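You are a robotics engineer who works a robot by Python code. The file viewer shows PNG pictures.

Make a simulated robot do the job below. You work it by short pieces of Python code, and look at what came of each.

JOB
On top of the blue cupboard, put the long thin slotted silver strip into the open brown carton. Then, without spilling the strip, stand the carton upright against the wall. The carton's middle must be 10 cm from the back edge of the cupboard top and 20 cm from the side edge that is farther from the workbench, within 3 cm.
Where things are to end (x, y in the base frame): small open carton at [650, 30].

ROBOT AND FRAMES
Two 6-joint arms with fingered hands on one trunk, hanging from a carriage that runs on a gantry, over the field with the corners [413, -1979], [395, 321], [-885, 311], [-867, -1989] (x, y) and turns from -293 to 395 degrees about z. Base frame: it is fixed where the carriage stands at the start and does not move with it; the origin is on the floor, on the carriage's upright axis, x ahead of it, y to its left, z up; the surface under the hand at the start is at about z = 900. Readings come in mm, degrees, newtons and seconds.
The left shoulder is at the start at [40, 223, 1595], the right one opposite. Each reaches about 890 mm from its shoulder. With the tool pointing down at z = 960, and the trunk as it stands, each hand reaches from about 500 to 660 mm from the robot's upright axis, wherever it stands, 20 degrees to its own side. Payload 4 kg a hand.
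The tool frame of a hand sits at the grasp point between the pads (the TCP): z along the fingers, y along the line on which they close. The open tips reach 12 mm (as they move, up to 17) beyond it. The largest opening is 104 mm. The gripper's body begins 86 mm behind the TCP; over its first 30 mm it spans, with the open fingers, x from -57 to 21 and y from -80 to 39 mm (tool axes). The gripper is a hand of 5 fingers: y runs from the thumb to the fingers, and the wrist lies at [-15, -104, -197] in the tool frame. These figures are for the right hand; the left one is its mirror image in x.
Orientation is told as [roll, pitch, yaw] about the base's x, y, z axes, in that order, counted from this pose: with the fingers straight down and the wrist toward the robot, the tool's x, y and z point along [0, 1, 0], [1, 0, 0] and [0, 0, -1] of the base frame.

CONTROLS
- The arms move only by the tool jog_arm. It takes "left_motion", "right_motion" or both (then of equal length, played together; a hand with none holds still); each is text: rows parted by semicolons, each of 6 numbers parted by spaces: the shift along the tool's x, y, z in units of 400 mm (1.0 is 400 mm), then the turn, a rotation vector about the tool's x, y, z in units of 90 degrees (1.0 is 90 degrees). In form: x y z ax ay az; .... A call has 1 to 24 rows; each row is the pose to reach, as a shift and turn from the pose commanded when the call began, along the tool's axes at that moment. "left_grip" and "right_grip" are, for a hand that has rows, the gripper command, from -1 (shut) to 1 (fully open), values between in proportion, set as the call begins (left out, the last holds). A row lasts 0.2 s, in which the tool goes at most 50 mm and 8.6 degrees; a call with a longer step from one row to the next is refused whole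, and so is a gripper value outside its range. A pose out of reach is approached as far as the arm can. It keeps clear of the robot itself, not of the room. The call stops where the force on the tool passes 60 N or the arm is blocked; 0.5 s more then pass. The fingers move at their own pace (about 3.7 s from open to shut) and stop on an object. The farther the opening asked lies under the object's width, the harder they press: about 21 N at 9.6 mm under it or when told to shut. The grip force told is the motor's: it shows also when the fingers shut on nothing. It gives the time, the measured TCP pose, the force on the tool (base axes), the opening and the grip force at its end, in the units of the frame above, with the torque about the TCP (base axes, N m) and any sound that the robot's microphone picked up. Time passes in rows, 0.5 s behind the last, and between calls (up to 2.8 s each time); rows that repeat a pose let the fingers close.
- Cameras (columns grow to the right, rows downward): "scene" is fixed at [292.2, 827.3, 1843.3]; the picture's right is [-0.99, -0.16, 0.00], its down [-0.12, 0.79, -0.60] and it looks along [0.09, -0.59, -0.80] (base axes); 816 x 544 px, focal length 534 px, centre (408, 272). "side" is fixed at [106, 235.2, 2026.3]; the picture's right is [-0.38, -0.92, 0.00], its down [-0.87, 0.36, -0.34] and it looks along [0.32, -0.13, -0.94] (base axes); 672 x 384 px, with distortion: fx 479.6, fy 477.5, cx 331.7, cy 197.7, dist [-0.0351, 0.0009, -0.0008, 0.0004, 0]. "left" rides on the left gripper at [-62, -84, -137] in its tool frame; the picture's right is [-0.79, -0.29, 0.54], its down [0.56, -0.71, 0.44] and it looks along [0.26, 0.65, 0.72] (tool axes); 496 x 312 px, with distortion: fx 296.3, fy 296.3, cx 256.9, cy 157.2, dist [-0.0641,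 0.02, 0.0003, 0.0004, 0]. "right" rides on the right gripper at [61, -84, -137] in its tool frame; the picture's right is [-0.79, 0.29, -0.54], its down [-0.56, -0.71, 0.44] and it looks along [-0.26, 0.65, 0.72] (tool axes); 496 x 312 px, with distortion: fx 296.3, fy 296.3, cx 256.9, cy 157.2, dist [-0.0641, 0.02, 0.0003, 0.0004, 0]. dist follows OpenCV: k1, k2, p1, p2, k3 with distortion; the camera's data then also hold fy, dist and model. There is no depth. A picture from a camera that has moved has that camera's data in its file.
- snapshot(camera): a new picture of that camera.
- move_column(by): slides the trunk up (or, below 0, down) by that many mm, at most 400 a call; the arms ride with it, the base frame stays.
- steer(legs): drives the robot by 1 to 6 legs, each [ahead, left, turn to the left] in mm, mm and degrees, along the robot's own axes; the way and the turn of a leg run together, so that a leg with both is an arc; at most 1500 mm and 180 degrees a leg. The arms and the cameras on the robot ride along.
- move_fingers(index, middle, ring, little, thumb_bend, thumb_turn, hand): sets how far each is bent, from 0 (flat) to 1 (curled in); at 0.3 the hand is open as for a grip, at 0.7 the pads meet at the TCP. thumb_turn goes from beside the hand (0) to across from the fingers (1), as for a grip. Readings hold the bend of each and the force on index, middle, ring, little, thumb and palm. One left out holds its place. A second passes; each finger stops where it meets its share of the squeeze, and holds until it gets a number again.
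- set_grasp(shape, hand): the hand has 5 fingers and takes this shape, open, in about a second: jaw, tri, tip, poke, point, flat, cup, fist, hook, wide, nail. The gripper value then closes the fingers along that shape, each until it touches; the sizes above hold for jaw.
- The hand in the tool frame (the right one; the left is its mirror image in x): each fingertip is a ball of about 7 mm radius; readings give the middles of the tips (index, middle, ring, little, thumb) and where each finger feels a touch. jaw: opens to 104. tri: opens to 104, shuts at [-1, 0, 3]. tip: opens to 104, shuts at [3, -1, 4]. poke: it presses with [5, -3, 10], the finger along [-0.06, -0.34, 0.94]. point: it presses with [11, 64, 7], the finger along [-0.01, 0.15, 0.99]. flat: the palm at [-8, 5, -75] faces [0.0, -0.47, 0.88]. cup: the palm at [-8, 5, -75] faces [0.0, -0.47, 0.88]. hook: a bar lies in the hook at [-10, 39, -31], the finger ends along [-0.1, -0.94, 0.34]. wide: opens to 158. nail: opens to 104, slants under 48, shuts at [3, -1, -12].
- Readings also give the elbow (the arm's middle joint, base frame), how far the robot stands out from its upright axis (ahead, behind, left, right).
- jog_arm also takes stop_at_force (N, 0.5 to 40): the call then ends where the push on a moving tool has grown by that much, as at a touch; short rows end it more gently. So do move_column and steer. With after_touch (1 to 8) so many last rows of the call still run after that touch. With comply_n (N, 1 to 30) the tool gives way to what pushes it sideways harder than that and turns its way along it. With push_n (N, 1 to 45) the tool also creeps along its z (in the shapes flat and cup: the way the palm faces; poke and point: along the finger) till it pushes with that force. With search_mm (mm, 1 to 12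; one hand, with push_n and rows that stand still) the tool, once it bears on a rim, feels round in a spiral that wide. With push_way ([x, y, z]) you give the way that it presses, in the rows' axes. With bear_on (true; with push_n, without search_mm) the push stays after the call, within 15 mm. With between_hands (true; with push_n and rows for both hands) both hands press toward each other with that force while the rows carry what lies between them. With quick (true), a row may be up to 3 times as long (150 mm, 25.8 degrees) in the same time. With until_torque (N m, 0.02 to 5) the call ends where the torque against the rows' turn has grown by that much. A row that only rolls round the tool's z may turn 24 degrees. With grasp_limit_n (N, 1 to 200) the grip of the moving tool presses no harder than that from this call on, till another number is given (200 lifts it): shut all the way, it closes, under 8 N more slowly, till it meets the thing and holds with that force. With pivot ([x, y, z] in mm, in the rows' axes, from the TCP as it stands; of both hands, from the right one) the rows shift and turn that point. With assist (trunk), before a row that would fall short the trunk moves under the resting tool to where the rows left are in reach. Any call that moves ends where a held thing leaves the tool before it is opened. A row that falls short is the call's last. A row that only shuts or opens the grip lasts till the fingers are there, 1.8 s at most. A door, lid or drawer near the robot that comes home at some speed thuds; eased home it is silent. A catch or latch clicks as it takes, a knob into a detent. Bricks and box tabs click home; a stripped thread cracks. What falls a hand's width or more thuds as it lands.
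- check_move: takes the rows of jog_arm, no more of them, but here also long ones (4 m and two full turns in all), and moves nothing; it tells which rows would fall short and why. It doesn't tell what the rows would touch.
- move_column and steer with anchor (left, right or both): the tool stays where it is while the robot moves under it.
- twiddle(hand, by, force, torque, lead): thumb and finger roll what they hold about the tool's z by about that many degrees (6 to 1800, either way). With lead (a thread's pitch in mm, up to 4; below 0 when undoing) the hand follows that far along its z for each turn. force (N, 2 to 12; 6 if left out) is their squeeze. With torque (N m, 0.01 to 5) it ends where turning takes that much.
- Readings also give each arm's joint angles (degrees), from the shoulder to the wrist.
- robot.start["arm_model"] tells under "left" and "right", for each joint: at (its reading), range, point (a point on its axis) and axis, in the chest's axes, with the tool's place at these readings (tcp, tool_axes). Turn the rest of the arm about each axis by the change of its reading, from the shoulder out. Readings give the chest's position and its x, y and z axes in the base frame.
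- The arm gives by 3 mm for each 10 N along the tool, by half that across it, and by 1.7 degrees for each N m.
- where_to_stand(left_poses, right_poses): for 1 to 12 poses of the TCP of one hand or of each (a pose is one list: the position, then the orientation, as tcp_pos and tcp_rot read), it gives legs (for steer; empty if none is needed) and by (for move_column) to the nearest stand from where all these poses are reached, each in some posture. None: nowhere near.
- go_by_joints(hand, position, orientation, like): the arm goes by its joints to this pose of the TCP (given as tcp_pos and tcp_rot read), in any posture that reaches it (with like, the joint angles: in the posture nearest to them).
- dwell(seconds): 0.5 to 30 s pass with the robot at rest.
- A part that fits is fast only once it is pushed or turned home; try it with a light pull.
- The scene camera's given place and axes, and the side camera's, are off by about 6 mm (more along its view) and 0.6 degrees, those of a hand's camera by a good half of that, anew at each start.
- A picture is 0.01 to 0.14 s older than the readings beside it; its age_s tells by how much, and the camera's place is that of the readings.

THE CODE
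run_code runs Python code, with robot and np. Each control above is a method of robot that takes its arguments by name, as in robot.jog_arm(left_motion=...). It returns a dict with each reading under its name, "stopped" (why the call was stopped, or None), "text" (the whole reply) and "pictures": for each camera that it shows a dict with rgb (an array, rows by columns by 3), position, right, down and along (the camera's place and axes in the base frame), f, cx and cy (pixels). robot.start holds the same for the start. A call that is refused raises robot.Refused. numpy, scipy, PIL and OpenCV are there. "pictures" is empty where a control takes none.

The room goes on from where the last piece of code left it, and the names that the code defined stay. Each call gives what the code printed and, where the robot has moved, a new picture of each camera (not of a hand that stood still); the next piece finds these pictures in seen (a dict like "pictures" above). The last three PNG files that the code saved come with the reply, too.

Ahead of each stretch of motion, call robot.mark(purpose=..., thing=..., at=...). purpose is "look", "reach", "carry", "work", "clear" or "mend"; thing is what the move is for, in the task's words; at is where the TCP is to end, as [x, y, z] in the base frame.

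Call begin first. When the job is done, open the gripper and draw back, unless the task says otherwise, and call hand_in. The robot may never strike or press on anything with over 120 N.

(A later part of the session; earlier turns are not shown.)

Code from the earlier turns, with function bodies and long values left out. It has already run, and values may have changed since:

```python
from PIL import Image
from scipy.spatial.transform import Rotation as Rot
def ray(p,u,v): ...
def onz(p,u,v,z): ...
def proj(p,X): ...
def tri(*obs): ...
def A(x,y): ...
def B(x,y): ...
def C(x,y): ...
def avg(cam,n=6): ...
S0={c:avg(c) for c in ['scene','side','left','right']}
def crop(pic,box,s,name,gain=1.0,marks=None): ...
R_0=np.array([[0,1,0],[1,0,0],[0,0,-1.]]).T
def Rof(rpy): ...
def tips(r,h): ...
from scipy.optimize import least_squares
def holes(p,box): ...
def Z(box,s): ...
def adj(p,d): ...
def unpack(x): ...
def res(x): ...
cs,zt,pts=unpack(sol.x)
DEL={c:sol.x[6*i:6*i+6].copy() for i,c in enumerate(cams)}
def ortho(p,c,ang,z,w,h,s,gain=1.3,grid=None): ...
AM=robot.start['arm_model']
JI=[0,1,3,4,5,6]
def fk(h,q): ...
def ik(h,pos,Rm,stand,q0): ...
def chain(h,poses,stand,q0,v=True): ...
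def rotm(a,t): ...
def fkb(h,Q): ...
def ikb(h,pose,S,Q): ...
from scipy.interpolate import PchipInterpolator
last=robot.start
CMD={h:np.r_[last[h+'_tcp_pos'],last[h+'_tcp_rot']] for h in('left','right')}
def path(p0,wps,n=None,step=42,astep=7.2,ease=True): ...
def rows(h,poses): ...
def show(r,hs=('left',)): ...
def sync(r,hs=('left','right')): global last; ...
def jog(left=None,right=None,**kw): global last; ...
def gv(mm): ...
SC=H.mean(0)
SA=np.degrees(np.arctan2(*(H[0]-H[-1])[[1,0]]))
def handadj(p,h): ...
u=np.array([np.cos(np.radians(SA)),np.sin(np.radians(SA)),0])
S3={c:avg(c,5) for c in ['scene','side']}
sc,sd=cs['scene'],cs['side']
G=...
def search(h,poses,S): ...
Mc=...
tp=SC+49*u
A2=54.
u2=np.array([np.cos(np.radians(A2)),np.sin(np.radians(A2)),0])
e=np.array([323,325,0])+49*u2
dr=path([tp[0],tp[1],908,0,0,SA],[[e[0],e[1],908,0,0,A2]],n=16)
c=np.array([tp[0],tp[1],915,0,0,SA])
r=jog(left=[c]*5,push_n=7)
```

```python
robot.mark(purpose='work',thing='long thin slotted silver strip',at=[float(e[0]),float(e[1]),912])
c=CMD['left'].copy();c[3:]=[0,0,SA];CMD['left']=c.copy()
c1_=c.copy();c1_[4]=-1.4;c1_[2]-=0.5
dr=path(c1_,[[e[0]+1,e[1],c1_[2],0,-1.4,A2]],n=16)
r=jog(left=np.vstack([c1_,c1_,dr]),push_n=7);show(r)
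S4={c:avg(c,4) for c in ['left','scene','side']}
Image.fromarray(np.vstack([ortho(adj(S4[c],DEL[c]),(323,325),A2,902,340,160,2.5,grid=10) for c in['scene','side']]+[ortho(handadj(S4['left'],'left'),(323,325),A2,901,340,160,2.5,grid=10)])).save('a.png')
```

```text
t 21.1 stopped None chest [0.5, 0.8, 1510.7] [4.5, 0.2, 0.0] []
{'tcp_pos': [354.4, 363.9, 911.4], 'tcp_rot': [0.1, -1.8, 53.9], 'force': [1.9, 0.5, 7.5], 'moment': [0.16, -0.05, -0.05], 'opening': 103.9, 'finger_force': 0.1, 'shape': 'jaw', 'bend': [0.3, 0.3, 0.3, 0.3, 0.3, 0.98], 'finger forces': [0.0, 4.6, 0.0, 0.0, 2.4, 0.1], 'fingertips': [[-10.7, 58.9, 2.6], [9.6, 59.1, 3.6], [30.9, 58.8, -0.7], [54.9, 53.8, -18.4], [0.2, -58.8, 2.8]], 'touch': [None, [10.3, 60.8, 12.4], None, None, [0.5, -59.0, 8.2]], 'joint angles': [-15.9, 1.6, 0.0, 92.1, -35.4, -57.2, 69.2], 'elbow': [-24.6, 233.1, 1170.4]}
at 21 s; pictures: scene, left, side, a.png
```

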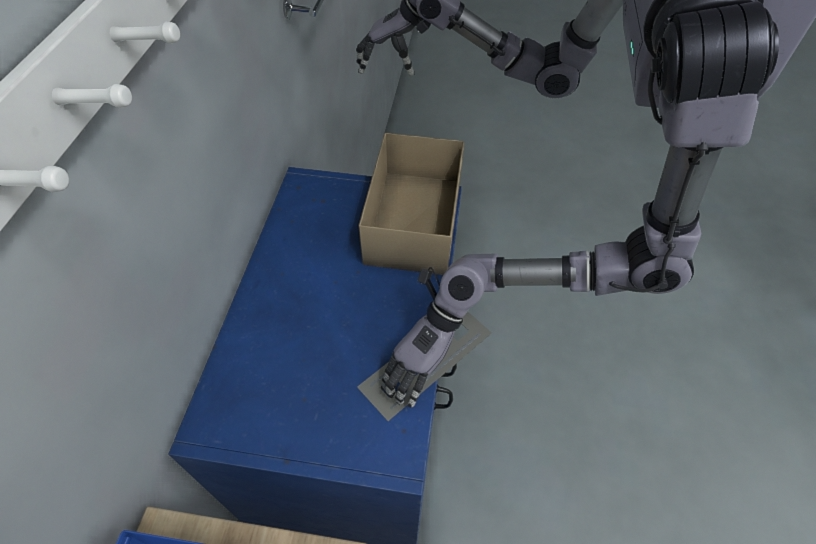

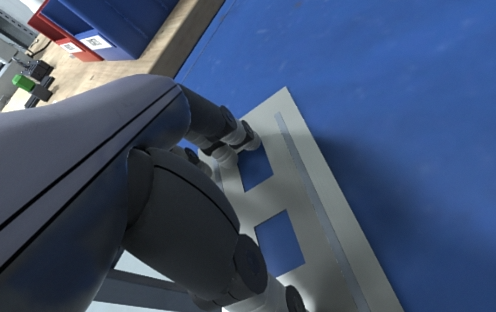

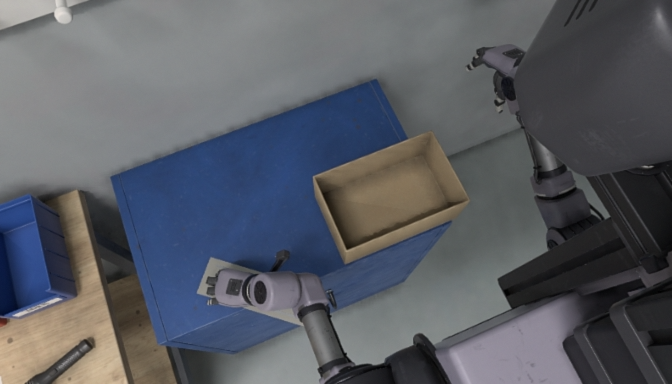

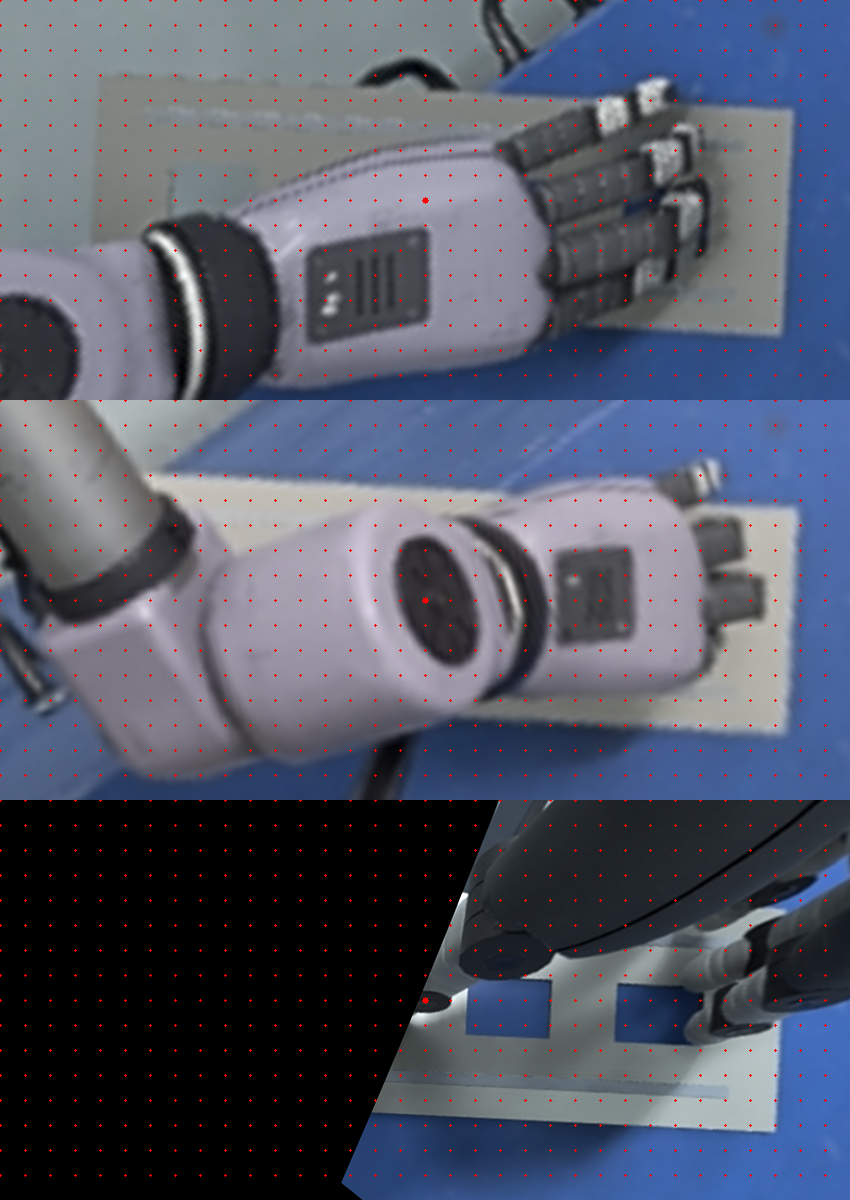

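```python
SC=np.array([328,329,901.]);SA=51.
u=np.array([np.cos(np.radians(SA)),np.sin(np.radians(SA)),0]);v=np.array([-u[1],u[0],0])
g=SC-39*u+23*v;pre=g+50*v;print(g,pre)
pl=path(CMD['left'],[[345,366,945,0,-3,52],[290,390,1000,0,-25,5],[pre[0],pre[1],1015,0,-72,SA-90]])
o=chain('left',pl,(0,0,0,1510.7),last['left_joint angles'])
print(robot.check_move(left_motion=rows('left',pl))['text'])
o=chain('left',[[g[0],g[1],901,0,-72,SA-90]],(0,0,0,1400.7),o[-1][0])
```

```text
[285.6 313.2 901. ] [246.7 344.6 901. ]
left [347.  365.5 940.2   0.   -2.7  52.5] q [-18.5   1.9   0.   99.3 -34.2 -59.8  65.6] err 0.0 marg 25 elb [ -40.3  234.5 1175. ] wr [ 266.   284.4 1132.3]
left [340.6 367.4 952.    0.   -3.9  50.4] q [-20.7   2.4   0.  102.6 -34.  -59.   63.7] err 0.0 marg 25 elb [ -53.3  237.6 1178.5] wr [ 254.   286.4 1141.7]
left [334.2 370.  961.3   0.   -5.4  47.1] q [-23.3   3.4   0.  105.4 -33.7 -56.7  61.7] err 0.0 marg 26 elb [ -67.9  243.4 1183.2] wr [ 239.8  290.3 1147.8]
left [327.7 373.1 969.8   0.   -7.3  42.8] q [-26.3   5.    0.  107.9 -33.  -53.1  59.7] err 0.0 marg 28 elb [ -84.9  253.  1190.1] wr [ 223.1  296.7 1152.2]
left [321.  376.7 977.4   0.   -9.5  37.3] q [-29.9   7.5   0.  110.  -32.1 -48.   58.1] err 0.0 marg 31 elb [-103.9  268.  1199.9] wr [ 203.9  306.4 1154.7]
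left [314.1 380.6 984.2   0.  -12.2  30.8] q [-34.   11.2   0.  111.2 -31.7 -41.1  57.8] err 0.0 marg 32 elb [-123.6  289.7 1213.9] wr [ 182.8  319.9 1154.9]
left [307.2 384.4 989.9   0.  -15.3  23.5] q [-38.4  16.2   0.  111.  -33.4 -32.4  60.9] err 0.0 marg 28 elb [-141.4  319.  1232.9] wr [ 160.9  337.2 1152.4]
left [300.4 387.6 994.5   0.  -18.9  15.9] q [-42.7  23.2   0.  108.1 -43.5 -22.1  74.2] err 0.0 marg 23 elb [-152.5  358.3 1257.8] wr [ 139.8  357.5 1147.4]
left [293.7 389.6 998.2   0.  -22.7   8.7] q [-46.8  35.7   0.  102.1 -78.6 -15.8 118.1] err 0.0 marg 19 elb [-143.   423.9 1297.5] wr [ 120.8  378.4 1139.8]
left [ 287.3  389.9 1001.3    0.   -26.8    2.5] q [ -49.2   45.     0.    99.4 -107.2  -18.5  152.3] err 0.0 marg 17 elb [-124.2  466.4 1328.8] wr [ 104.7  397.  1130.2]
left [ 281.2  388.6 1004.1    0.   -31.2   -3.4] q [ -50.2   49.5    0.    97.5 -125.6  -23.6  171.7] err 0.0 marg 0 elb [-112.5  484.5 1344.4] wr [  90.8  414.9 1118.6]
left [ 275.4  386.1 1006.6    0.   -35.9   -8.9] q [ -51.8   50.2    0.    98.  -129.5  -27.5  172. ] err 15.8 marg 0 elb [-114.2  487.4 1350.7] wr [  80.1  415.3 1117.5]
left [ 270.1  382.5 1008.8    0.   -40.8  -14.1] q [ -53.1   50.8    0.    98.4 -133.2  -31.5  172. ] err 31.6 marg 0 elb [-116.   489.5 1356. ] wr [  69.9  415.9 1116.1]
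left [ 265.3  378.1 1010.7    0.   -45.6  -18.9] q [ -54.3   51.2    0.    98.6 -136.8  -35.4  172. ] err 46.9 marg 0 elb [-117.4  491.1 1360.3] wr [  60.7  417.  1114.4]
left [ 261.   373.1 1012.1    0.   -50.4  -23.2] q [ -55.2   51.5    0.    98.6 -140.2  -39.1  172. ] err 61.4 marg 0 elb [-118.7  492.2 1363.5] wr [  52.7  418.6 1112.4]
left [ 257.3  367.7 1013.3    0.   -55.1  -27. ] q [ -55.8   51.6    0.    98.5 -143.4  -42.7  172. ] err 75.1 marg 0 elb [-119.7  492.7 1365.6] wr [  45.8  420.4 1109.9]
left [ 254.2  362.2 1014.1    0.   -59.5  -30.5] q [ -56.2   51.6    0.    98.2 -146.6  -46.1  172. ] err 88.0 marg 0 elb [-120.8  492.5 1366.5] wr [  40.1  422.2 1107. ]
left [ 251.4  356.5 1014.6    0.   -63.8  -33.6] q [ -56.3   51.3    0.    97.8 -149.7  -49.3  172. ] err 100.2 marg 0 elb [-122.1  491.5 1366.1] wr [  35.3  423.9 1103.4]
left [ 248.9  350.7 1014.9    0.   -67.9  -36.4] q [ -56.1   50.7    0.    97.3 -152.9  -52.5  172. ] err 111.8 marg 0 elb [-123.8  489.4 1364.1] wr [  31.3  425.3 1098.8]
left [ 246.7  344.6 1015.     0.   -72.   -39. ] q [ -55.5   49.8    0.    96.4 -156.3  -55.9  172. ] err 123.2 marg 0 elb [-126.   485.7 1359.9] wr [  27.8  426.3 1092.4]
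left hand would fall short: row 12, 13, 14, 15, 16, 17, 18, 19, 20 (row 12: joint 6 at its end (1 is at the shoulder); short by 6.0 mm and 7.0 degrees; another posture of the arm reaches the last pose; with assist the robot looks for a place from which the rows are in reach)
left fingertips at the last pose, as now bent (base frame): [[254.0, 323.0, 1067.0], [268.0, 339.0, 1066.0], [278.0, 357.0, 1067.0], [279.0, 388.0, 1068.0], [232.0, 354.0, 955.0]]
left [np.float64(285.582147635546), np.float64(313.1656764973244), 901, 0, -72, -39.0] q [ -49.5   42.6    0.    98.8 -159.6  -48.   172. ] err 128.4 marg 0 elb [-132.8  456.  1213.3] wr [ 57.8 386.7 972.9]
at 21 s; pictures: scene, side
```

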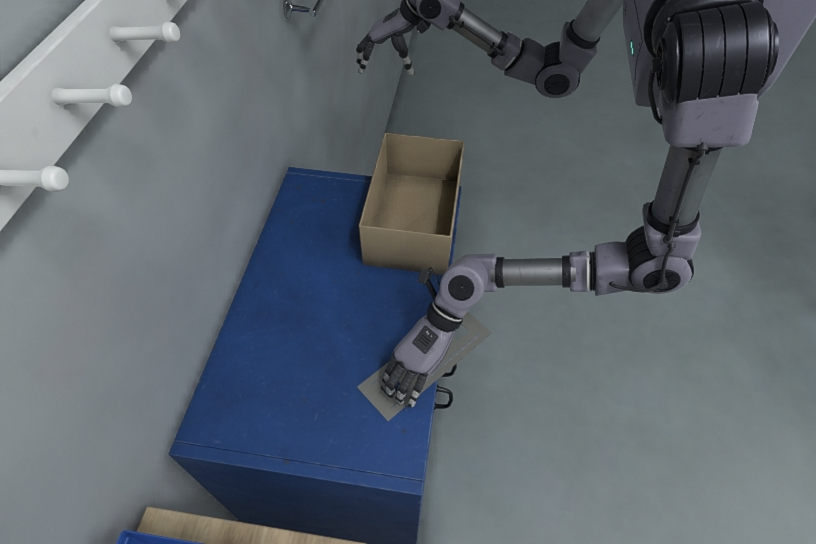

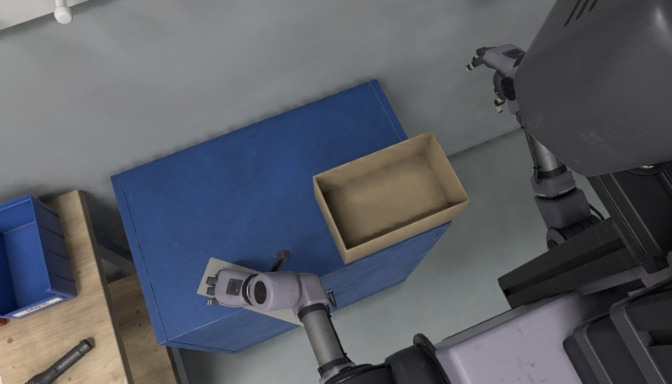

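```python
def ikb(h,pose,S,Q,its=22):
    Rc=rotm([0,0,1],np.radians(S[:,2]));c=S[:,[0,1,3]]
    pt=np.einsum('nji,nj->ni',Rc,np.array(pose[:3])-c);Rt=Rc.transpose(0,2,1)@Rof(pose[3:])
    Q=Q.copy()
    for it in range(its):
        p,R,ps,axs=fkb(h,Q)
        e=np.c_[pt-p,200*Rot.from_matrix(Rt@R.transpose(0,2,1)).as_rotvec()]
        J=np.concatenate([np.cross(axs,p[:,None]-ps),200*axs],2).transpose(0,2,1)
        d=np.degrees(np.linalg.solve(J.transpose(0,2,1)@J+10*np.eye(6),J.transpose(0,2,1)@e[...,None])[...,0])
        Q+=d*np.minimum(1,15/np.abs(d).max(1).clip(1e-9))[:,None]; Q[:,2]=np.maximum(Q[:,2],1)
    rg=np.array(AM[h]['range'])[JI];m=np.minimum(Q-rg[:,0],rg[:,1]-Q).min(1)
    m[np.linalg.norm(e,axis=1)>2]=-99
    return Q,m
def track(poses,S,Q):
    mm=np.full(len(S),99.);st_=np.zeros(len(S))
    for p in poses:
        Qn,m=ikb('left',p,S,Q,6);st_=np.maximum(st_,np.abs(Qn-Q).max(1));Q=Qn
        mm=np.minimum(mm,np.minimum(m,(Q[:,1]+6)*2))
    return Q,mm,st_
G=np.array([[x,y,hd,z] for x in range(-400,-99,50) for y in range(-200,201,50) for hd in range(-60,1,10) for z in (1260,1310,1360,1410)],float)
p0=np.array([350,365,950,0,-2,54.]);gp=np.r_[g[:2],901,0,-70,SA-90]
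Q,m0=ikb('left',p0,G,np.tile([10,20,90,0,-70,80.],(len(G),1)))
pa=path(p0,[[280,385,960,0,-20,0],[pre[0],pre[1],915,0,-70,SA-90],gp])
Q1,m1,s1=track(pa,G,Q)
G2=G.copy();G2[:,3]=1510
Q2=Q1.copy();m2=np.zeros(len(G));s2=m2.copy()
for z in np.unique(G[:,3]):
    ix=G[:,3]==z;s0=gp.copy();s0[2]+=1510-z
    pb=path(s0,[[340,200,1130,0,-45,-30],[400,-40,1125,0,10,0],[400,-40,970,0,15,0],[400,-40,1060,0,10,0],[313,-47,1060,0,0,0],[313,-47,1000,0,0,0],[562,10,1000,0,0,0]])
    Q2[ix],m2[ix],s2[ix]=track(pb,G2[ix],Q1[ix])
scr=np.minimum(np.minimum(m1,m2),m0)-0.5*np.maximum(s1,s2)
for i in np.argsort(-scr)[:15]:print(G[i],'m',m0[i].round(),m1[i].round(),m2[i].round(),'step',s1[i].round(),s2[i].round(),Q1[i])
```

```text
[-200.  200.  -50. 1410.] m 12.0 -16.0 -23.0 step 16.0 34.0 [ -38.1   29.6   62.1 -145.2  -78.1  188.4]
[-150.  150.  -50. 1410.] m 8.0 -18.0 -34.0 step 15.0 36.0 [ -44.    28.1   59.7 -145.3  -86.2  190.1]
[-100.  200.  -60. 1410.] m 6.0 -16.0 -38.0 step 13.0 31.0 [ -49.5   18.3   62.9 -143.3  -90.5  182.5]
[-150.  200.  -50. 1410.] m 9.0 -14.0 -39.0 step 16.0 37.0 [ -42.2   25.7   65.6 -147.3  -80.1  185.5]
[-200.  150.  -40. 1410.] m 14.0 -24.0 -37.0 step 18.0 51.0 [ -32.6   32.9   59.9 -153.8  -75.9  195.8]
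[-150.  -50.  -10. 1410.] m 32.0 -52.0 -51.0 step 35.0 27.0 [  -3.2   37.6   34.  -189.3  -89.9  224. ]
[-100.  200.  -50. 1360.] m 0.0 -18.0 -55.0 step 14.0 40.0 [ -53.7   25.3   81.5 -145.   -78.3  178.3]
[-100.  150.  -50. 1410.] m 11.0 -17.0 -54.0 step 14.0 44.0 [ -47.3   24.    61.9 -148.1  -88.6  187.8]
[-100.  200.  -50. 1410.] m 9.0 -11.0 -56.0 step 15.0 42.0 [ -45.6   21.4   67.8 -150.4  -82.4  183.5]
[-200.  100.  -30. 1410.] m 19.0 -33.0 -49.0 step 20.0 63.0 [ -24.9   35.1   56.3 -164.4  -74.8  204.7]
[-150.  200.  -40. 1360.] m 2.0 -12.0 -55.0 step 16.0 54.0 [ -43.4   31.5   82.2 -149.4  -67.1  183.7]
[-150.  200.  -40. 1410.] m 11.0 -17.0 -56.0 step 19.0 53.0 [ -35.9   26.6   69.  -156.9  -72.   189.1]
[-150.  150.  -40. 1410.] m 13.0 -21.0 -53.0 step 17.0 59.0 [ -38.    30.1   64.  -154.2  -78.   192.5]
[-150.  200.  -50. 1360.] m 5.0 -84.0 -72.0 step 12.0 17.0 [-144.7  147.5   87.1   -1.3 -156.3  206.3]
[-100.  100.  -40. 1410.] m 14.0 -22.0 -68.0 step 15.0 59.0 [ -43.4   29.7   60.  -153.5  -87.   194. ]
at 21 s; pictures: none, as the robot has not moved
```

```python
def rpy(R): return Rot.from_matrix(R@R_0.T).as_euler('xyz',degrees=True)
def jpath(q0,q1,stand,n):
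    Rc=Rot.from_euler('z',stand[2],degrees=True).as_matrix();c=np.array([stand[0],stand[1],stand[3]]);out=[];W=[]
    for t in np.arange(1,n+1)/n:
        p,R,ps,_=fk('left',np.array(q0)*(1-t)+np.array(q1)*t);out.append(np.r_[Rc@p+c,rpy(Rc@R)]);W.append(ps@Rc.T+c)
    return np.array(out),np.array(W)
for zt_ in (1410,1380,1350):
    chain('left',[[pre[0].round(),pre[1].round(),912,0,-70,-39],[286,313,901,0,-70,-39]],(0,0,0,zt_),[-30,15,0,60,25,80,10])
q0=chain('left',[[352,364,965,0,-2,54]],(0,0,0,1510.7),last['left_joint angles'])[0][0]
q1=chain('left',[[247,345,1042,0,-70,-39]],(0,0,0,1510.7),[-30,15,0,60,25,80,10])[0][0]
JP,W=jpath(q0,q1,(0,0,0,1510.7),20)
print(np.c_[JP,W[:,5]])
print(robot.check_move(left_motion=rows('left',np.vstack([[354,364,930,0,-2,54],[352,364,965,0,-2,54],JP])))['text'])
```

```text
left [np.float64(247.0), np.float64(345.0), 912, 0, -70, -39] q [-27.5  24.8   0.   57.2 -17.1  89.6  30.2] err 0.0 marg 25 elb [ -77.2  367.1 1118.8] wr [ 84.6 495.8 881.3]
left [286, 313, 901, 0, -70, -39] q [-22.4  20.9   0.   56.1 -21.5  86.   31. ] err 0.0 marg 29 elb [ -54.2  345.7 1101.2] wr [123.6 463.8 870.3]
left [np.float64(247.0), np.float64(345.0), 912, 0, -70, -39] q [-33.3  27.5   0.   68.1 -13.5  83.8  30.7] err 0.0 marg 31 elb [-102.2  381.8 1108.2] wr [ 84.6 495.8 881.3]
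left [286, 313, 901, 0, -70, -39] q [-27.7  23.1   0.   67.  -18.7  80.1  32.4] err 0.0 marg 35 elb [ -80.1  358.2 1085.7] wr [123.6 463.8 870.3]
left [np.float64(247.0), np.float64(345.0), 912, 0, -70, -39] q [-38.7  30.7   0.   77.6  -9.6  78.8  30.1] err 0.0 marg 27 elb [-121.1  398.8 1100.2] wr [ 84.6 495.8 881.3]
left [286, 313, 901, 0, -70, -39] q [-32.4  25.8   0.   76.5 -15.7  74.8  32.9] err 0.0 marg 34 elb [-100.4  372.6 1072.1] wr [123.6 463.8 870.3]
left [352, 364, 965, 0, -2, 54] q [-17.5   1.5   0.  103.8 -32.8 -65.4  63.1] err 0.0 marg 25 elb [ -34.5  232.2 1173.5] wr [ 274.5  282.7 1158.5]
left [247, 345, 1042, 0, -70, -39] q [-33.2  27.4   0.   67.8 -13.6  84.   30.7] err 0.0 marg 31 elb [-101.7  381.5 1238.5] wr [  84.6  495.8 1011.3]
[[ 363.7  364.3  957.6   -1.8   -4.2   48.4  269.2  289.8 1146.1]
 [ 373.8  363.4  951.2   -3.5   -6.5   43.   263.3  297.3 1134.1]
 [ 382.2  361.3  945.8   -5.    -8.9   37.7  256.9  305.1 1122.4]
 [ 388.8  358.3  941.6   -6.5  -11.5   32.6  249.9  313.4 1111.1]
 [ 393.5  354.6  938.4   -7.7  -14.3   27.7  242.3  322.2 1100.2]
 [ 396.2  350.5  936.5   -8.9  -17.1   22.9  234.3  331.3 1089.7]
 [ 396.9  346.1  935.8   -9.9  -20.2   18.3  225.7  340.8 1079.8]
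 [ 395.7  341.7  936.4  -10.8  -23.3   13.9  216.7  350.8 1070.4]
 [ 392.6  337.4  938.3  -11.6  -26.6    9.6  207.3  361.1 1061.5]
 [ 387.5  333.5  941.6  -12.2  -30.1    5.5  197.5  371.8 1053.3]
 [ 380.5  330.2  946.1  -12.6  -33.7    1.5  187.3  382.8 1045.7]
 [ 371.8  327.5  952.   -12.9  -37.4   -2.4  176.7  394.2 1038.8]
 [ 361.4  325.7  959.2  -12.9  -41.2   -6.2  165.8  406.  1032.7]
 [ 349.3  324.9  967.7  -12.7  -45.1   -9.9  154.7  418.  1027.2]
 [ 335.6  325.2  977.4  -12.2  -49.1  -13.7  143.4  430.4 1022.5]
 [ 320.5  326.6  988.3  -11.4  -53.2  -17.7  131.8  443.  1018.6]
 [ 304.   329.2 1000.3  -10.   -57.4  -21.9  120.2  455.9 1015.5]
 [ 286.2  333.2 1013.3   -7.9  -61.6  -26.6  108.4  469.  1013.3]
 [ 267.1  338.4 1027.2   -4.8  -65.8  -32.1   96.5  482.3 1011.9]
 [ 247.   345.  1042.     0.   -70.   -39.    84.6  495.8 1011.3]]
every row is in reach
left fingertips at the last pose, as now bent (base frame): [[256.0, 322.0, 1093.0], [270.0, 338.0, 1092.0], [280.0, 357.0, 1094.0], [281.0, 387.0, 1095.0], [230.0, 356.0, 982.0]]
at 21 s; pictures: scene, side
```

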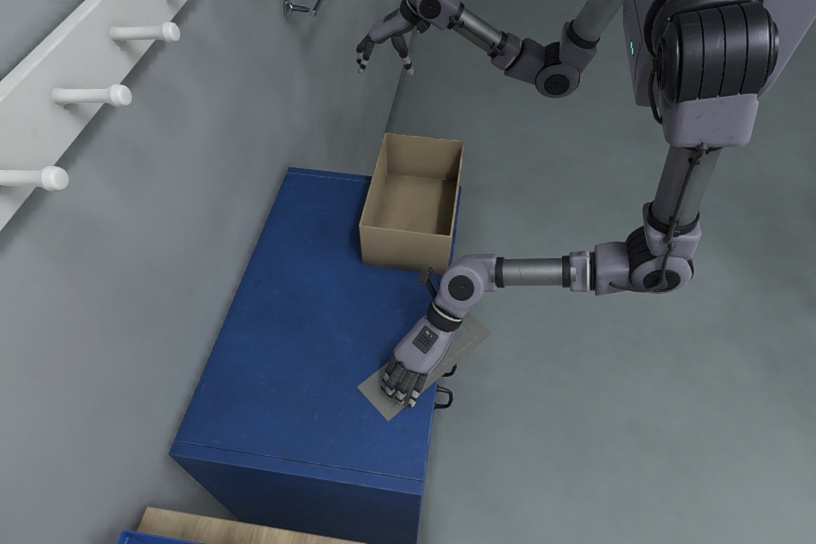

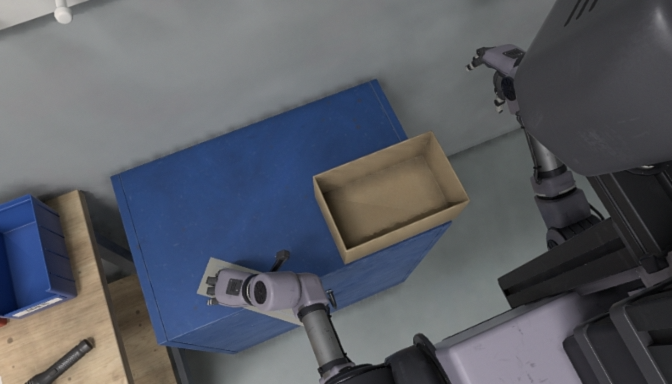

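```python
def wpath(q0,q1,Ps,ts,stand):
    Rc=Rot.from_euler('z',stand[2],degrees=True).as_matrix();c=np.array([stand[0],stand[1],stand[3]]);out=[];Qs=[];q=np.array(q0,float)
    for Pp,t in zip(Ps,ts):
        q[4:]=np.array(q0)[4:]*(1-t)+np.array(q1)[4:]*t
        def f(x):
            qq=q.copy();qq[[0,1,3]]=x;return Rc@fk('left',qq)[0]+c-Pp
        s=least_squares(f,q[[0,1,3]]);q[[0,1,3]]=s.x
        p,R,ps,_=fk('left',q);out.append(np.r_[Rc@p+c,rpy(Rc@R)]);Qs.append(q.copy())
    return np.array(out),np.array(Qs)
stand=(0,0,0,1510.7)
c=CMD['left'].copy();l1_=c.copy();l1_[2]+=10;l2_=c.copy();l2_[2]+=35
q0=chain('left',[l2_],stand,last['left_joint angles'])[0][0]
q1=chain('left',[[247,345,1025,0,-70,-39]],stand,[-30,15,0,60,25,80,10])[0][0]
n=18;ts=np.arange(1,n+1)/n;ts=ts-0.2*np.sin(2*np.pi*ts)/(2*np.pi)
Ps=PchipInterpolator([0,.2,.5,1],[l2_[:3],[352,355,985],[335,345,1005],[247,345,1025]])(ts)
JP,Qs=wpath(q0,q1,Ps,ts,stand)
pl=np.vstack([l1_,l2_,JP])
steps=[np.degrees(Rot.from_matrix(Rof(a[3:]).T@Rof(b[3:])).magnitude()) for a,b in zip(pl[1:-1],pl[2:])]
print(np.c_[JP,Qs,steps])
print(robot.check_move(left_motion=rows('left',pl))['text'])
```

```text
left [354.4 363.9 946.4   0.1  -1.8  53.9] q [-16.7   1.6   0.   99.7 -33.4 -62.7  64.9] err 0.0 marg 25 elb [ -30.1  232.4 1172.6] wr [ 277.4  283.1 1140.3]
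left [247, 345, 1025, 0, -70, -39] q [-29.9  25.8   0.   61.9 -15.7  87.1  30.5] err 0.0 marg 28 elb [ -88.3  372.9 1227.2] wr [ 84.6 495.8 994.3]
[[ 354.2  361.7  957.1   -3.1   -4.7   48.7  -20.5    2.6    0.   103.1  -32.6  -56.    63.4    6.9]
 [ 353.8  359.6  967.3   -5.5   -8.    43.3  -24.     4.1    0.   105.6  -31.8  -49.1   61.8    6.9]
 [ 353.1  357.5  976.6   -7.   -11.4   37.4  -27.2    6.1    0.   107.3  -30.9  -41.9   60.1    7.3]
 [ 352.2  355.4  984.    -7.7  -15.    30.7  -30.1    8.7    0.   108.1  -30.   -34.1   58.3    7.8]
 [ 350.8  353.1  989.4   -7.6  -18.5   23.1  -32.7   11.9    0.   107.9  -29.   -25.8   56.4    8.3]
 [ 348.3  350.4  994.    -6.9  -21.9   14.6  -35.    15.7    0.   107.   -28.   -16.9   54.4    9. ]
 [ 344.7  347.8  998.    -5.6  -25.1    5.4  -36.9   19.9    0.   105.4  -26.9   -7.5   52.2    9.4]
 [ 340.2  345.8 1001.6   -4.2  -28.2   -4.   -38.3   24.2    0.   103.1  -25.7    2.2   50.     9.4]
 [ 335.   345.  1005.    -2.8  -31.3  -13.   -38.9   28.1    0.   100.   -24.5   12.2   47.7    8.9]
 [ 328.6  345.  1008.3   -1.7  -34.5  -20.8  -39.    31.     0.    96.4  -23.4   22.1   45.4    8. ]
 [ 320.4  345.  1011.5   -1.2  -38.2  -26.9  -38.6   32.7    0.    92.5  -22.2   31.9   43.2    6.9]
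 [ 311.1  345.  1014.3   -1.1  -42.3  -31.3  -37.9   33.3    0.    88.3  -21.1   41.3   41.     6. ]
 [ 300.9  345.  1016.9   -1.1  -46.9  -34.3  -36.9   32.9    0.    83.9  -20.    50.2   39.     5.5]
 [ 290.3  345.  1019.1   -1.2  -51.6  -36.3  -35.7   31.9    0.    79.5  -19.1   58.5   37.1    5.1]
 [ 279.5  345.  1021.    -1.2  -56.3  -37.5  -34.4   30.6    0.    75.1  -18.1   66.3   35.3    4.9]
 [ 268.7  345.  1022.5   -1.   -61.   -38.2  -33.    29.1    0.    70.7  -17.3   73.5   33.6    4.7]
 [ 258.   345.  1023.9   -0.7  -65.5  -38.6  -31.5   27.5    0.    66.3  -16.5   80.4   32.1    4.6]
 [ 247.   345.  1025.    -0.   -70.   -39.   -29.9   25.8    0.    61.9  -15.7   87.1   30.5    4.5]]
every row is in reach
left fingertips at the last pose, as now bent (base frame): [[256.0, 322.0, 1076.0], [270.0, 338.0, 1075.0], [280.0, 357.0, 1077.0], [281.0, 387.0, 1078.0], [230.0, 356.0, 965.0]]
at 21 s; pictures: scene, side
```

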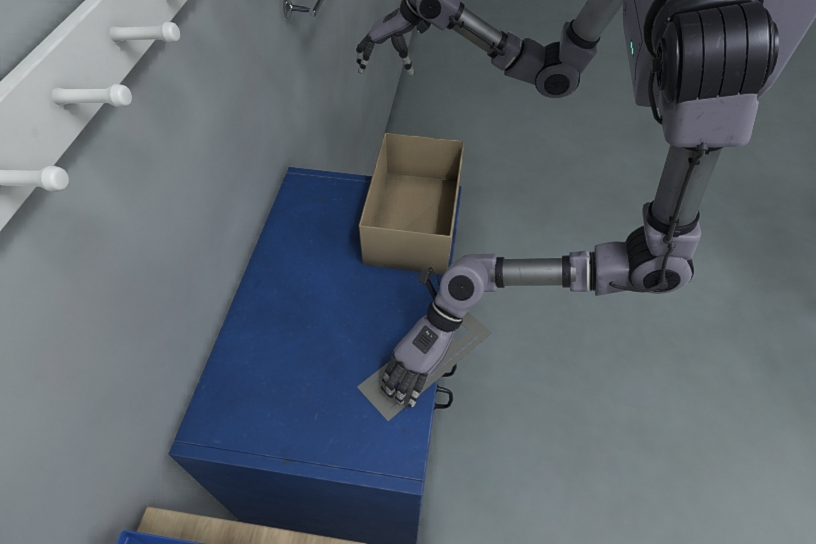

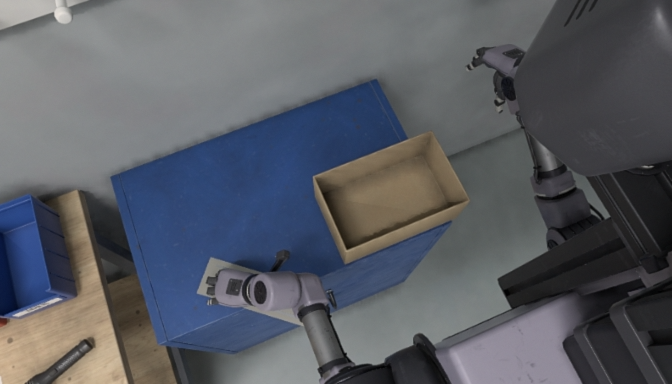

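```python
robot.mark(purpose='reach',thing='long thin slotted silver strip',at=[286,313,901])
r=jog(left=[l1_,l2_]);sync(r,('left',));show(r)
q0=chain('left',[CMD['left']],stand,last['left_joint angles'])[0][0]
n=20;ts=np.arange(1,n+1)/n;ts=ts-0.1*np.sin(2*np.pi*ts)/(2*np.pi)
Ps=PchipInterpolator([0,.2,.5,1],[CMD['left'][:3],[352,355,985],[335,345,1005],[247,345,1025]])(ts)
pl,Qs=wpath(q0,q1,Ps,ts,stand)
t=robot.check_move(left_motion=rows('left',pl))['text'];print(t)
if 'every row' in t:
    r=jog(left=pl,left_grip=gv(46));show(r)
S5={c:avg(c,4) for c in ['left','scene','side']}
Image.fromarray(np.vstack([ortho(adj(S5[c],DEL[c]),SC,SA,902,340,160,2.5,grid=10) for c in['scene','side']])).save('a.png')
```

```text
t 22.1 stopped None chest [-0.0, 0.5, 1510.6] [4.5, 0.2, 0.0] []
{'tcp_pos': [351.1, 361.9, 941.2], 'tcp_rot': [0.2, -1.2, 54.0], 'force': [0.2, 0.2, -0.1], 'moment': [0.02, -0.03, -0.01], 'opening': 103.5, 'finger_force': 0.1, 'shape': 'jaw', 'bend': [0.3, 0.3, 0.3, 0.3, 0.3, 0.98], 'finger forces': [0.0, 0.1, 0.0, 0.1, 0.1, 0.0], 'fingertips': [[-10.7, 58.9, 2.6], [9.6, 59.1, 3.6], [30.9, 58.8, -0.7], [54.9, 53.8, -18.4], [0.2, -58.8, 2.8]], 'joint angles': [-16.8, 1.5, 0.0, 99.1, -33.1, -62.6, 65.2], 'elbow': [-32.0, 232.7, 1172.0]}
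left [351.1 361.9 941.2   0.2  -1.2  54. ] q [-16.9   1.4   0.   99.2 -33.2 -62.5  65.1] err 0.0 marg 24 elb [ -31.3  231.4 1172.8] wr [ 275.7  282.4 1136.3]
every row is in reach
left fingertips at the last pose, as now bent (base frame): [[258.0, 323.0, 1080.0], [272.0, 339.0, 1080.0], [282.0, 358.0, 1081.0], [283.0, 388.0, 1083.0], [233.0, 358.0, 970.0]]
t 26.5 stopped None chest [0.1, 0.4, 1510.7] [4.5, 0.2, 0.0] []
{'tcp_pos': [248.3, 345.0, 1023.3], 'tcp_rot': [0.6, -70.0, -39.4], 'force': [-0.5, 0.5, -0.5], 'moment': [-0.01, 0.0, 0.01], 'opening': 45.7, 'finger_force': 0.0, 'shape': 'jaw', 'bend': [0.53, 0.52, 0.52, 0.52, 0.52, 1.0], 'finger forces': [0.0, 0.0, 0.0, 0.0, 0.1, 0.0], 'fingertips': [[-7.9, 29.7, 4.3], [9.9, 30.6, 4.6], [28.7, 29.6, -0.4], [50.2, 30.8, -11.6], [0.2, -30.6, 2.6]], 'joint angles': [-29.8, 25.6, 0.0, 61.7, -15.7, 87.1, 30.2], 'elbow': [-88.5, 368.6, 1227.5]}
at 26 s; pictures: scene, left, side, a.png
```

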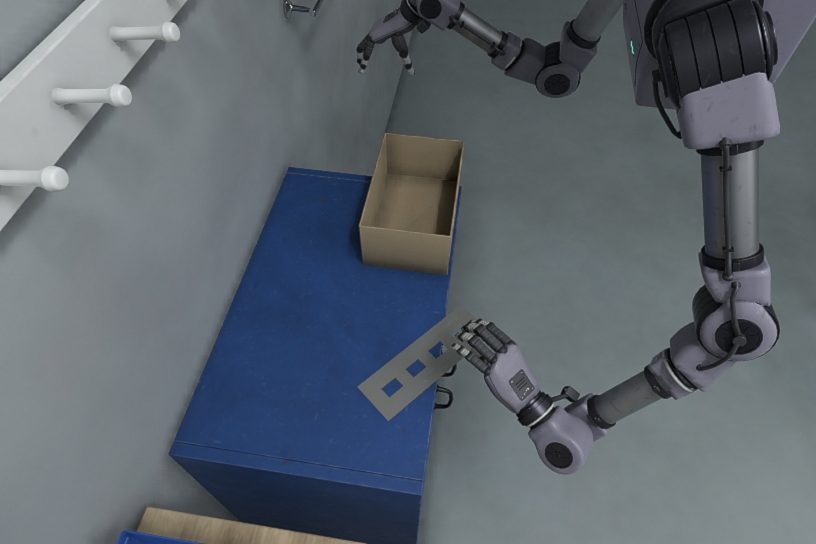

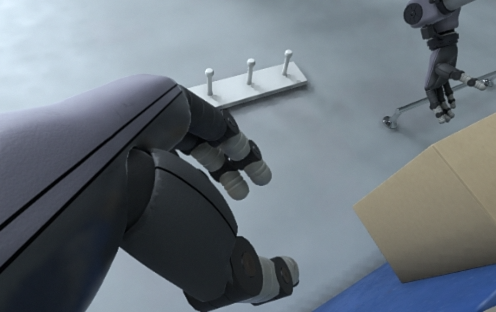

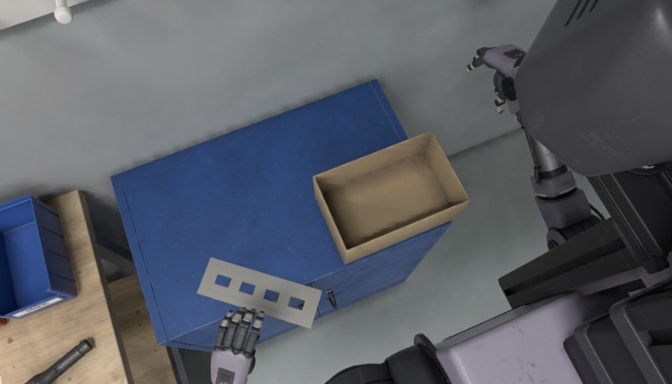

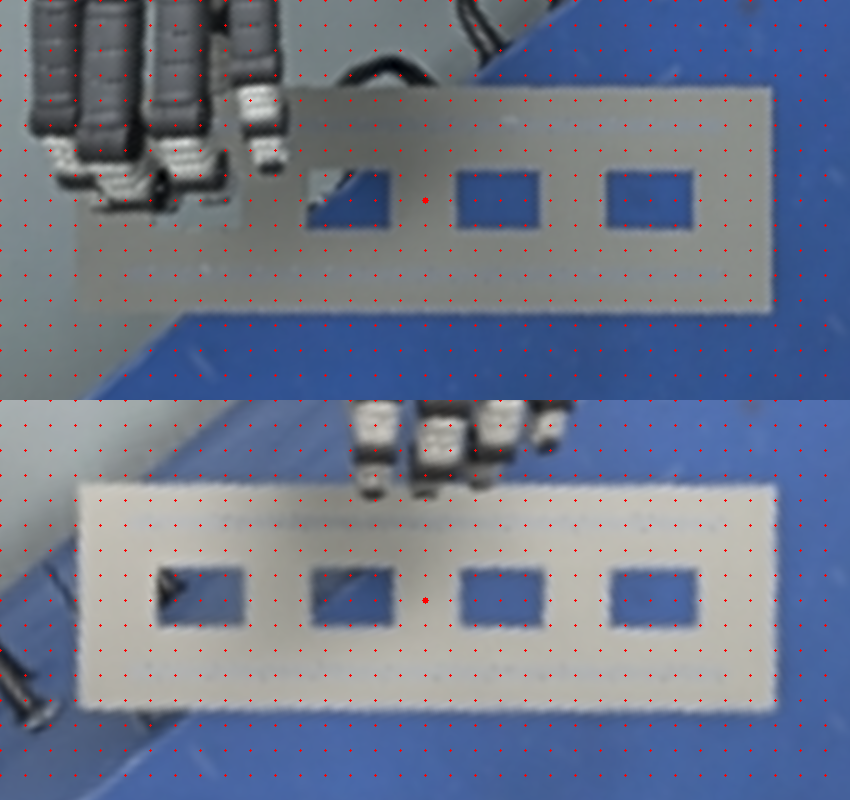

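```python
r=robot.move_column(by=-117);sync(r);show(r)
p=avg('side',2);print([onz(sd,a,b,902) for a,b,n in holes(p,(205,270,265,298))])
g=SC-37*u+25*v
S6={c:avg(c,3) for c in ['left','scene','side']}
cn=np.array([SC+a*u+b*v for a in(-140,140) for b in(-45,45)]+[g])
crop(S6['left'],(150,60,496,312),3,'a.png',1.2,proj(handadj(S6['left'],'left'),cn))
Image.fromarray(np.vstack([ortho(adj(S6[c],DEL[c]),SC,SA,902,340,160,2.5,grid=10) for c in['scene','side']])).save('b.png')
```

```text
t 28.5 stopped None chest [0.6, -0.5, 1394.5] [4.5, 0.2, 0.0] []
{'tcp_pos': [249.8, 344.0, 908.3], 'tcp_rot': [0.5, -69.9, -39.3], 'force': [0.2, -0.6, -0.1], 'moment': [0.05, 0.01, -0.01], 'opening': 45.7, 'finger_force': 0.1, 'shape': 'jaw', 'bend': [0.53, 0.52, 0.52, 0.52, 0.52, 1.0], 'finger forces': [0.0, 0.0, 0.0, 0.0, 0.0, 0.0], 'fingertips': [[-7.9, 29.7, 4.3], [9.9, 30.6, 4.6], [28.7, 29.6, -0.4], [50.2, 30.8, -11.6], [0.2, -30.6, 2.6]], 'joint angles': [-29.9, 25.7, 0.0, 61.9, -15.7, 86.9, 30.3], 'elbow': [-88.9, 373.3, 1114.0]}
[array([372.9, 312.4, 902. ])]
at 28 s; pictures: scene, right, left, side, a.png, b.png
```

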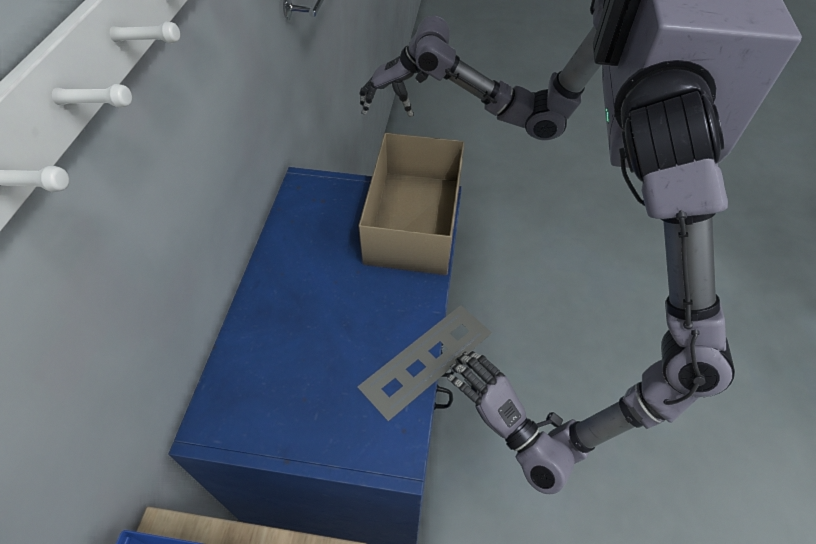

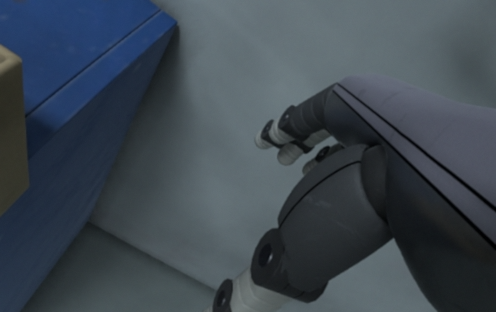

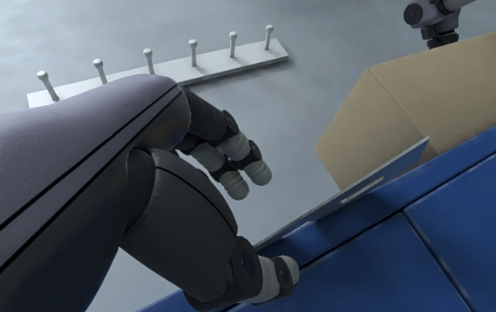

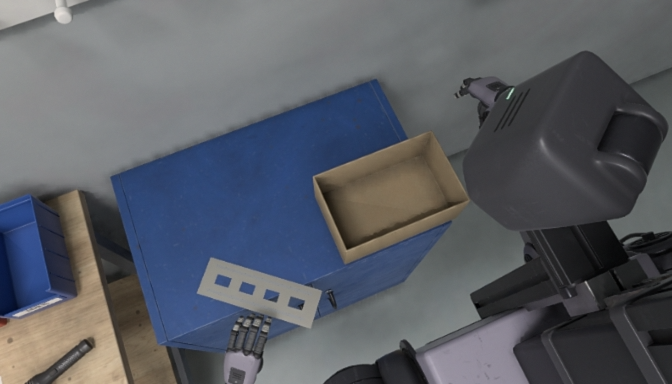

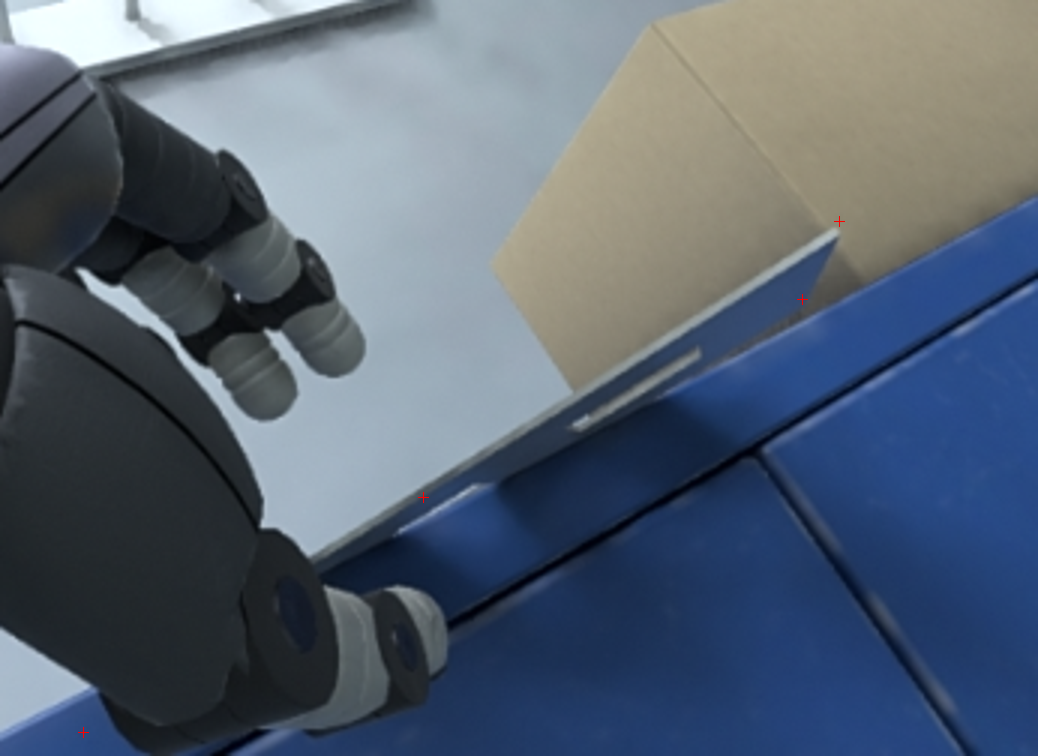

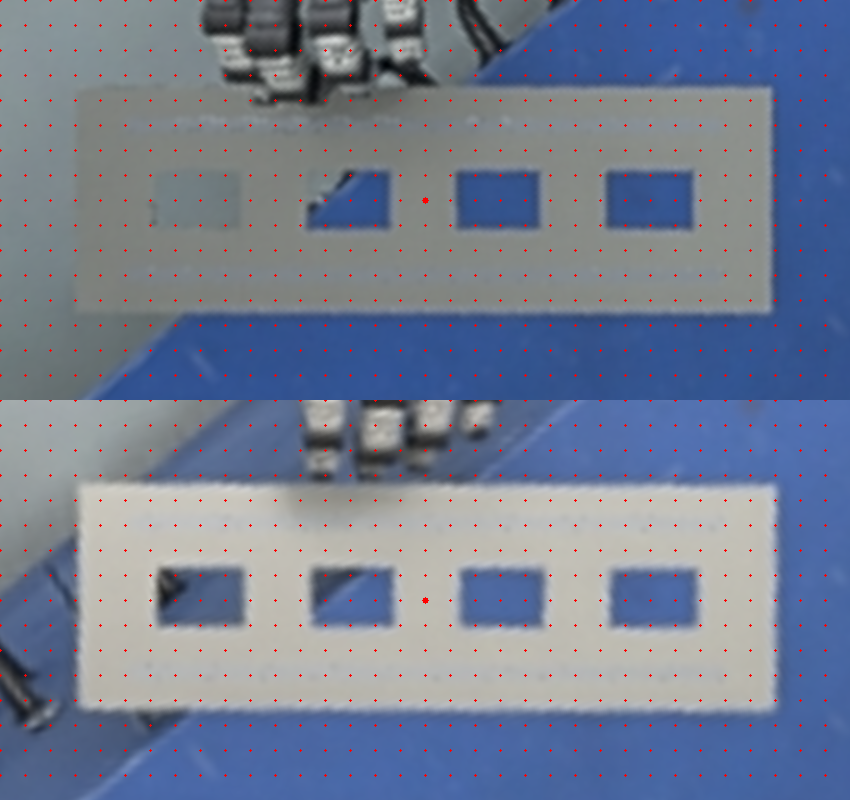

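```python
g=SC-38*u+25*v
gp=np.array([g[0],g[1],901.5,0,-79,-39])
pl=path(CMD['left'],[gp],n=5)
t=robot.check_move(left_motion=rows('left',pl))['text'];print(t)
if 'every row' in t:
    r=jog(left=pl);show(r)
    if not r['stopped'] and np.linalg.norm(r['left_force'])<3:
        r=jog(left=[gp]*9,left_grip=-1);show(r)
S7={c:avg(c,3) for c in ['left','scene','side']}
crop(S7['left'],(150,60,496,312),3,'a.png',1.2)
Image.fromarray(np.vstack([ortho(adj(S7[c],DEL[c]),SC,SA,902,340,160,2.5,grid=10) for c in['scene','side']])).save('b.png')
```

```text
every row is in reach
left fingertips at the last pose, as now bent (base frame): [[285.0, 304.0, 930.0], [296.0, 318.0, 930.0], [305.0, 335.0, 930.0], [310.0, 358.0, 934.0], [280.0, 318.0, 870.0]]
t 29.9 stopped None chest [0.4, -0.3, 1394.4] [4.5, 0.2, 0.0] []
{'tcp_pos': [285.5, 316.2, 901.0], 'tcp_rot': [-0.3, -79.3, -39.0], 'force': [0.3, 0.5, 0.4], 'moment': [0.01, 0.0, -0.01], 'opening': 45.7, 'finger_force': 0.1, 'shape': 'jaw', 'bend': [0.53, 0.52, 0.52, 0.52, 0.52, 1.0], 'finger forces': [0.0, 0.0, 0.1, 0.1, 0.1, 0.1], 'fingertips': [[-7.9, 29.7, 4.3], [9.9, 30.6, 4.6], [28.7, 29.6, -0.4], [50.2, 30.8, -11.6], [0.2, -30.6, 2.6]], 'joint angles': [-17.9, 19.2, 0.0, 48.6, -19.1, 97.2, 30.2], 'elbow': [-28.7, 335.8, 1074.0]}
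t 33.6 stopped None chest [0.6, -0.4, 1394.4] [4.5, 0.2, 0.0] []
{'tcp_pos': [283.7, 316.4, 901.4], 'tcp_rot': [1.2, -79.5, -40.4], 'force': [0.3, -1.4, 4.6], 'mean force': [0.02, -0.35, 2.35], 'moment': [0.09, -0.08, -0.03], 'opening': 0.1, 'finger_force': 20.8, 'shape': 'jaw', 'bend': [0.7, 0.71, 0.71, 0.72, 0.7, 1.0], 'finger forces': [13.1, 5.6, 3.3, 1.0, 18.5, 0.1], 'fingertips': [[-6.6, 5.1, 4.7], [10.0, 4.7, 3.8], [25.7, 5.5, -0.6], [44.1, 3.7, -12.1], [-0.1, -7.1, 2.1]], 'touch': [[-5.3, 0.5, 5.4], [10.1, 1.1, 4.2], [26.1, -0.2, 0.6], [43.8, -1.8, -11.4], [-0.5, -2.1, 2.4]], 'joint angles': [-17.9, 19.3, 0.0, 48.8, -19.1, 97.3, 30.2], 'elbow': [-32.6, 335.0, 1075.3]}
at 34 s; pictures: scene, left, side, a.png, b.png
```

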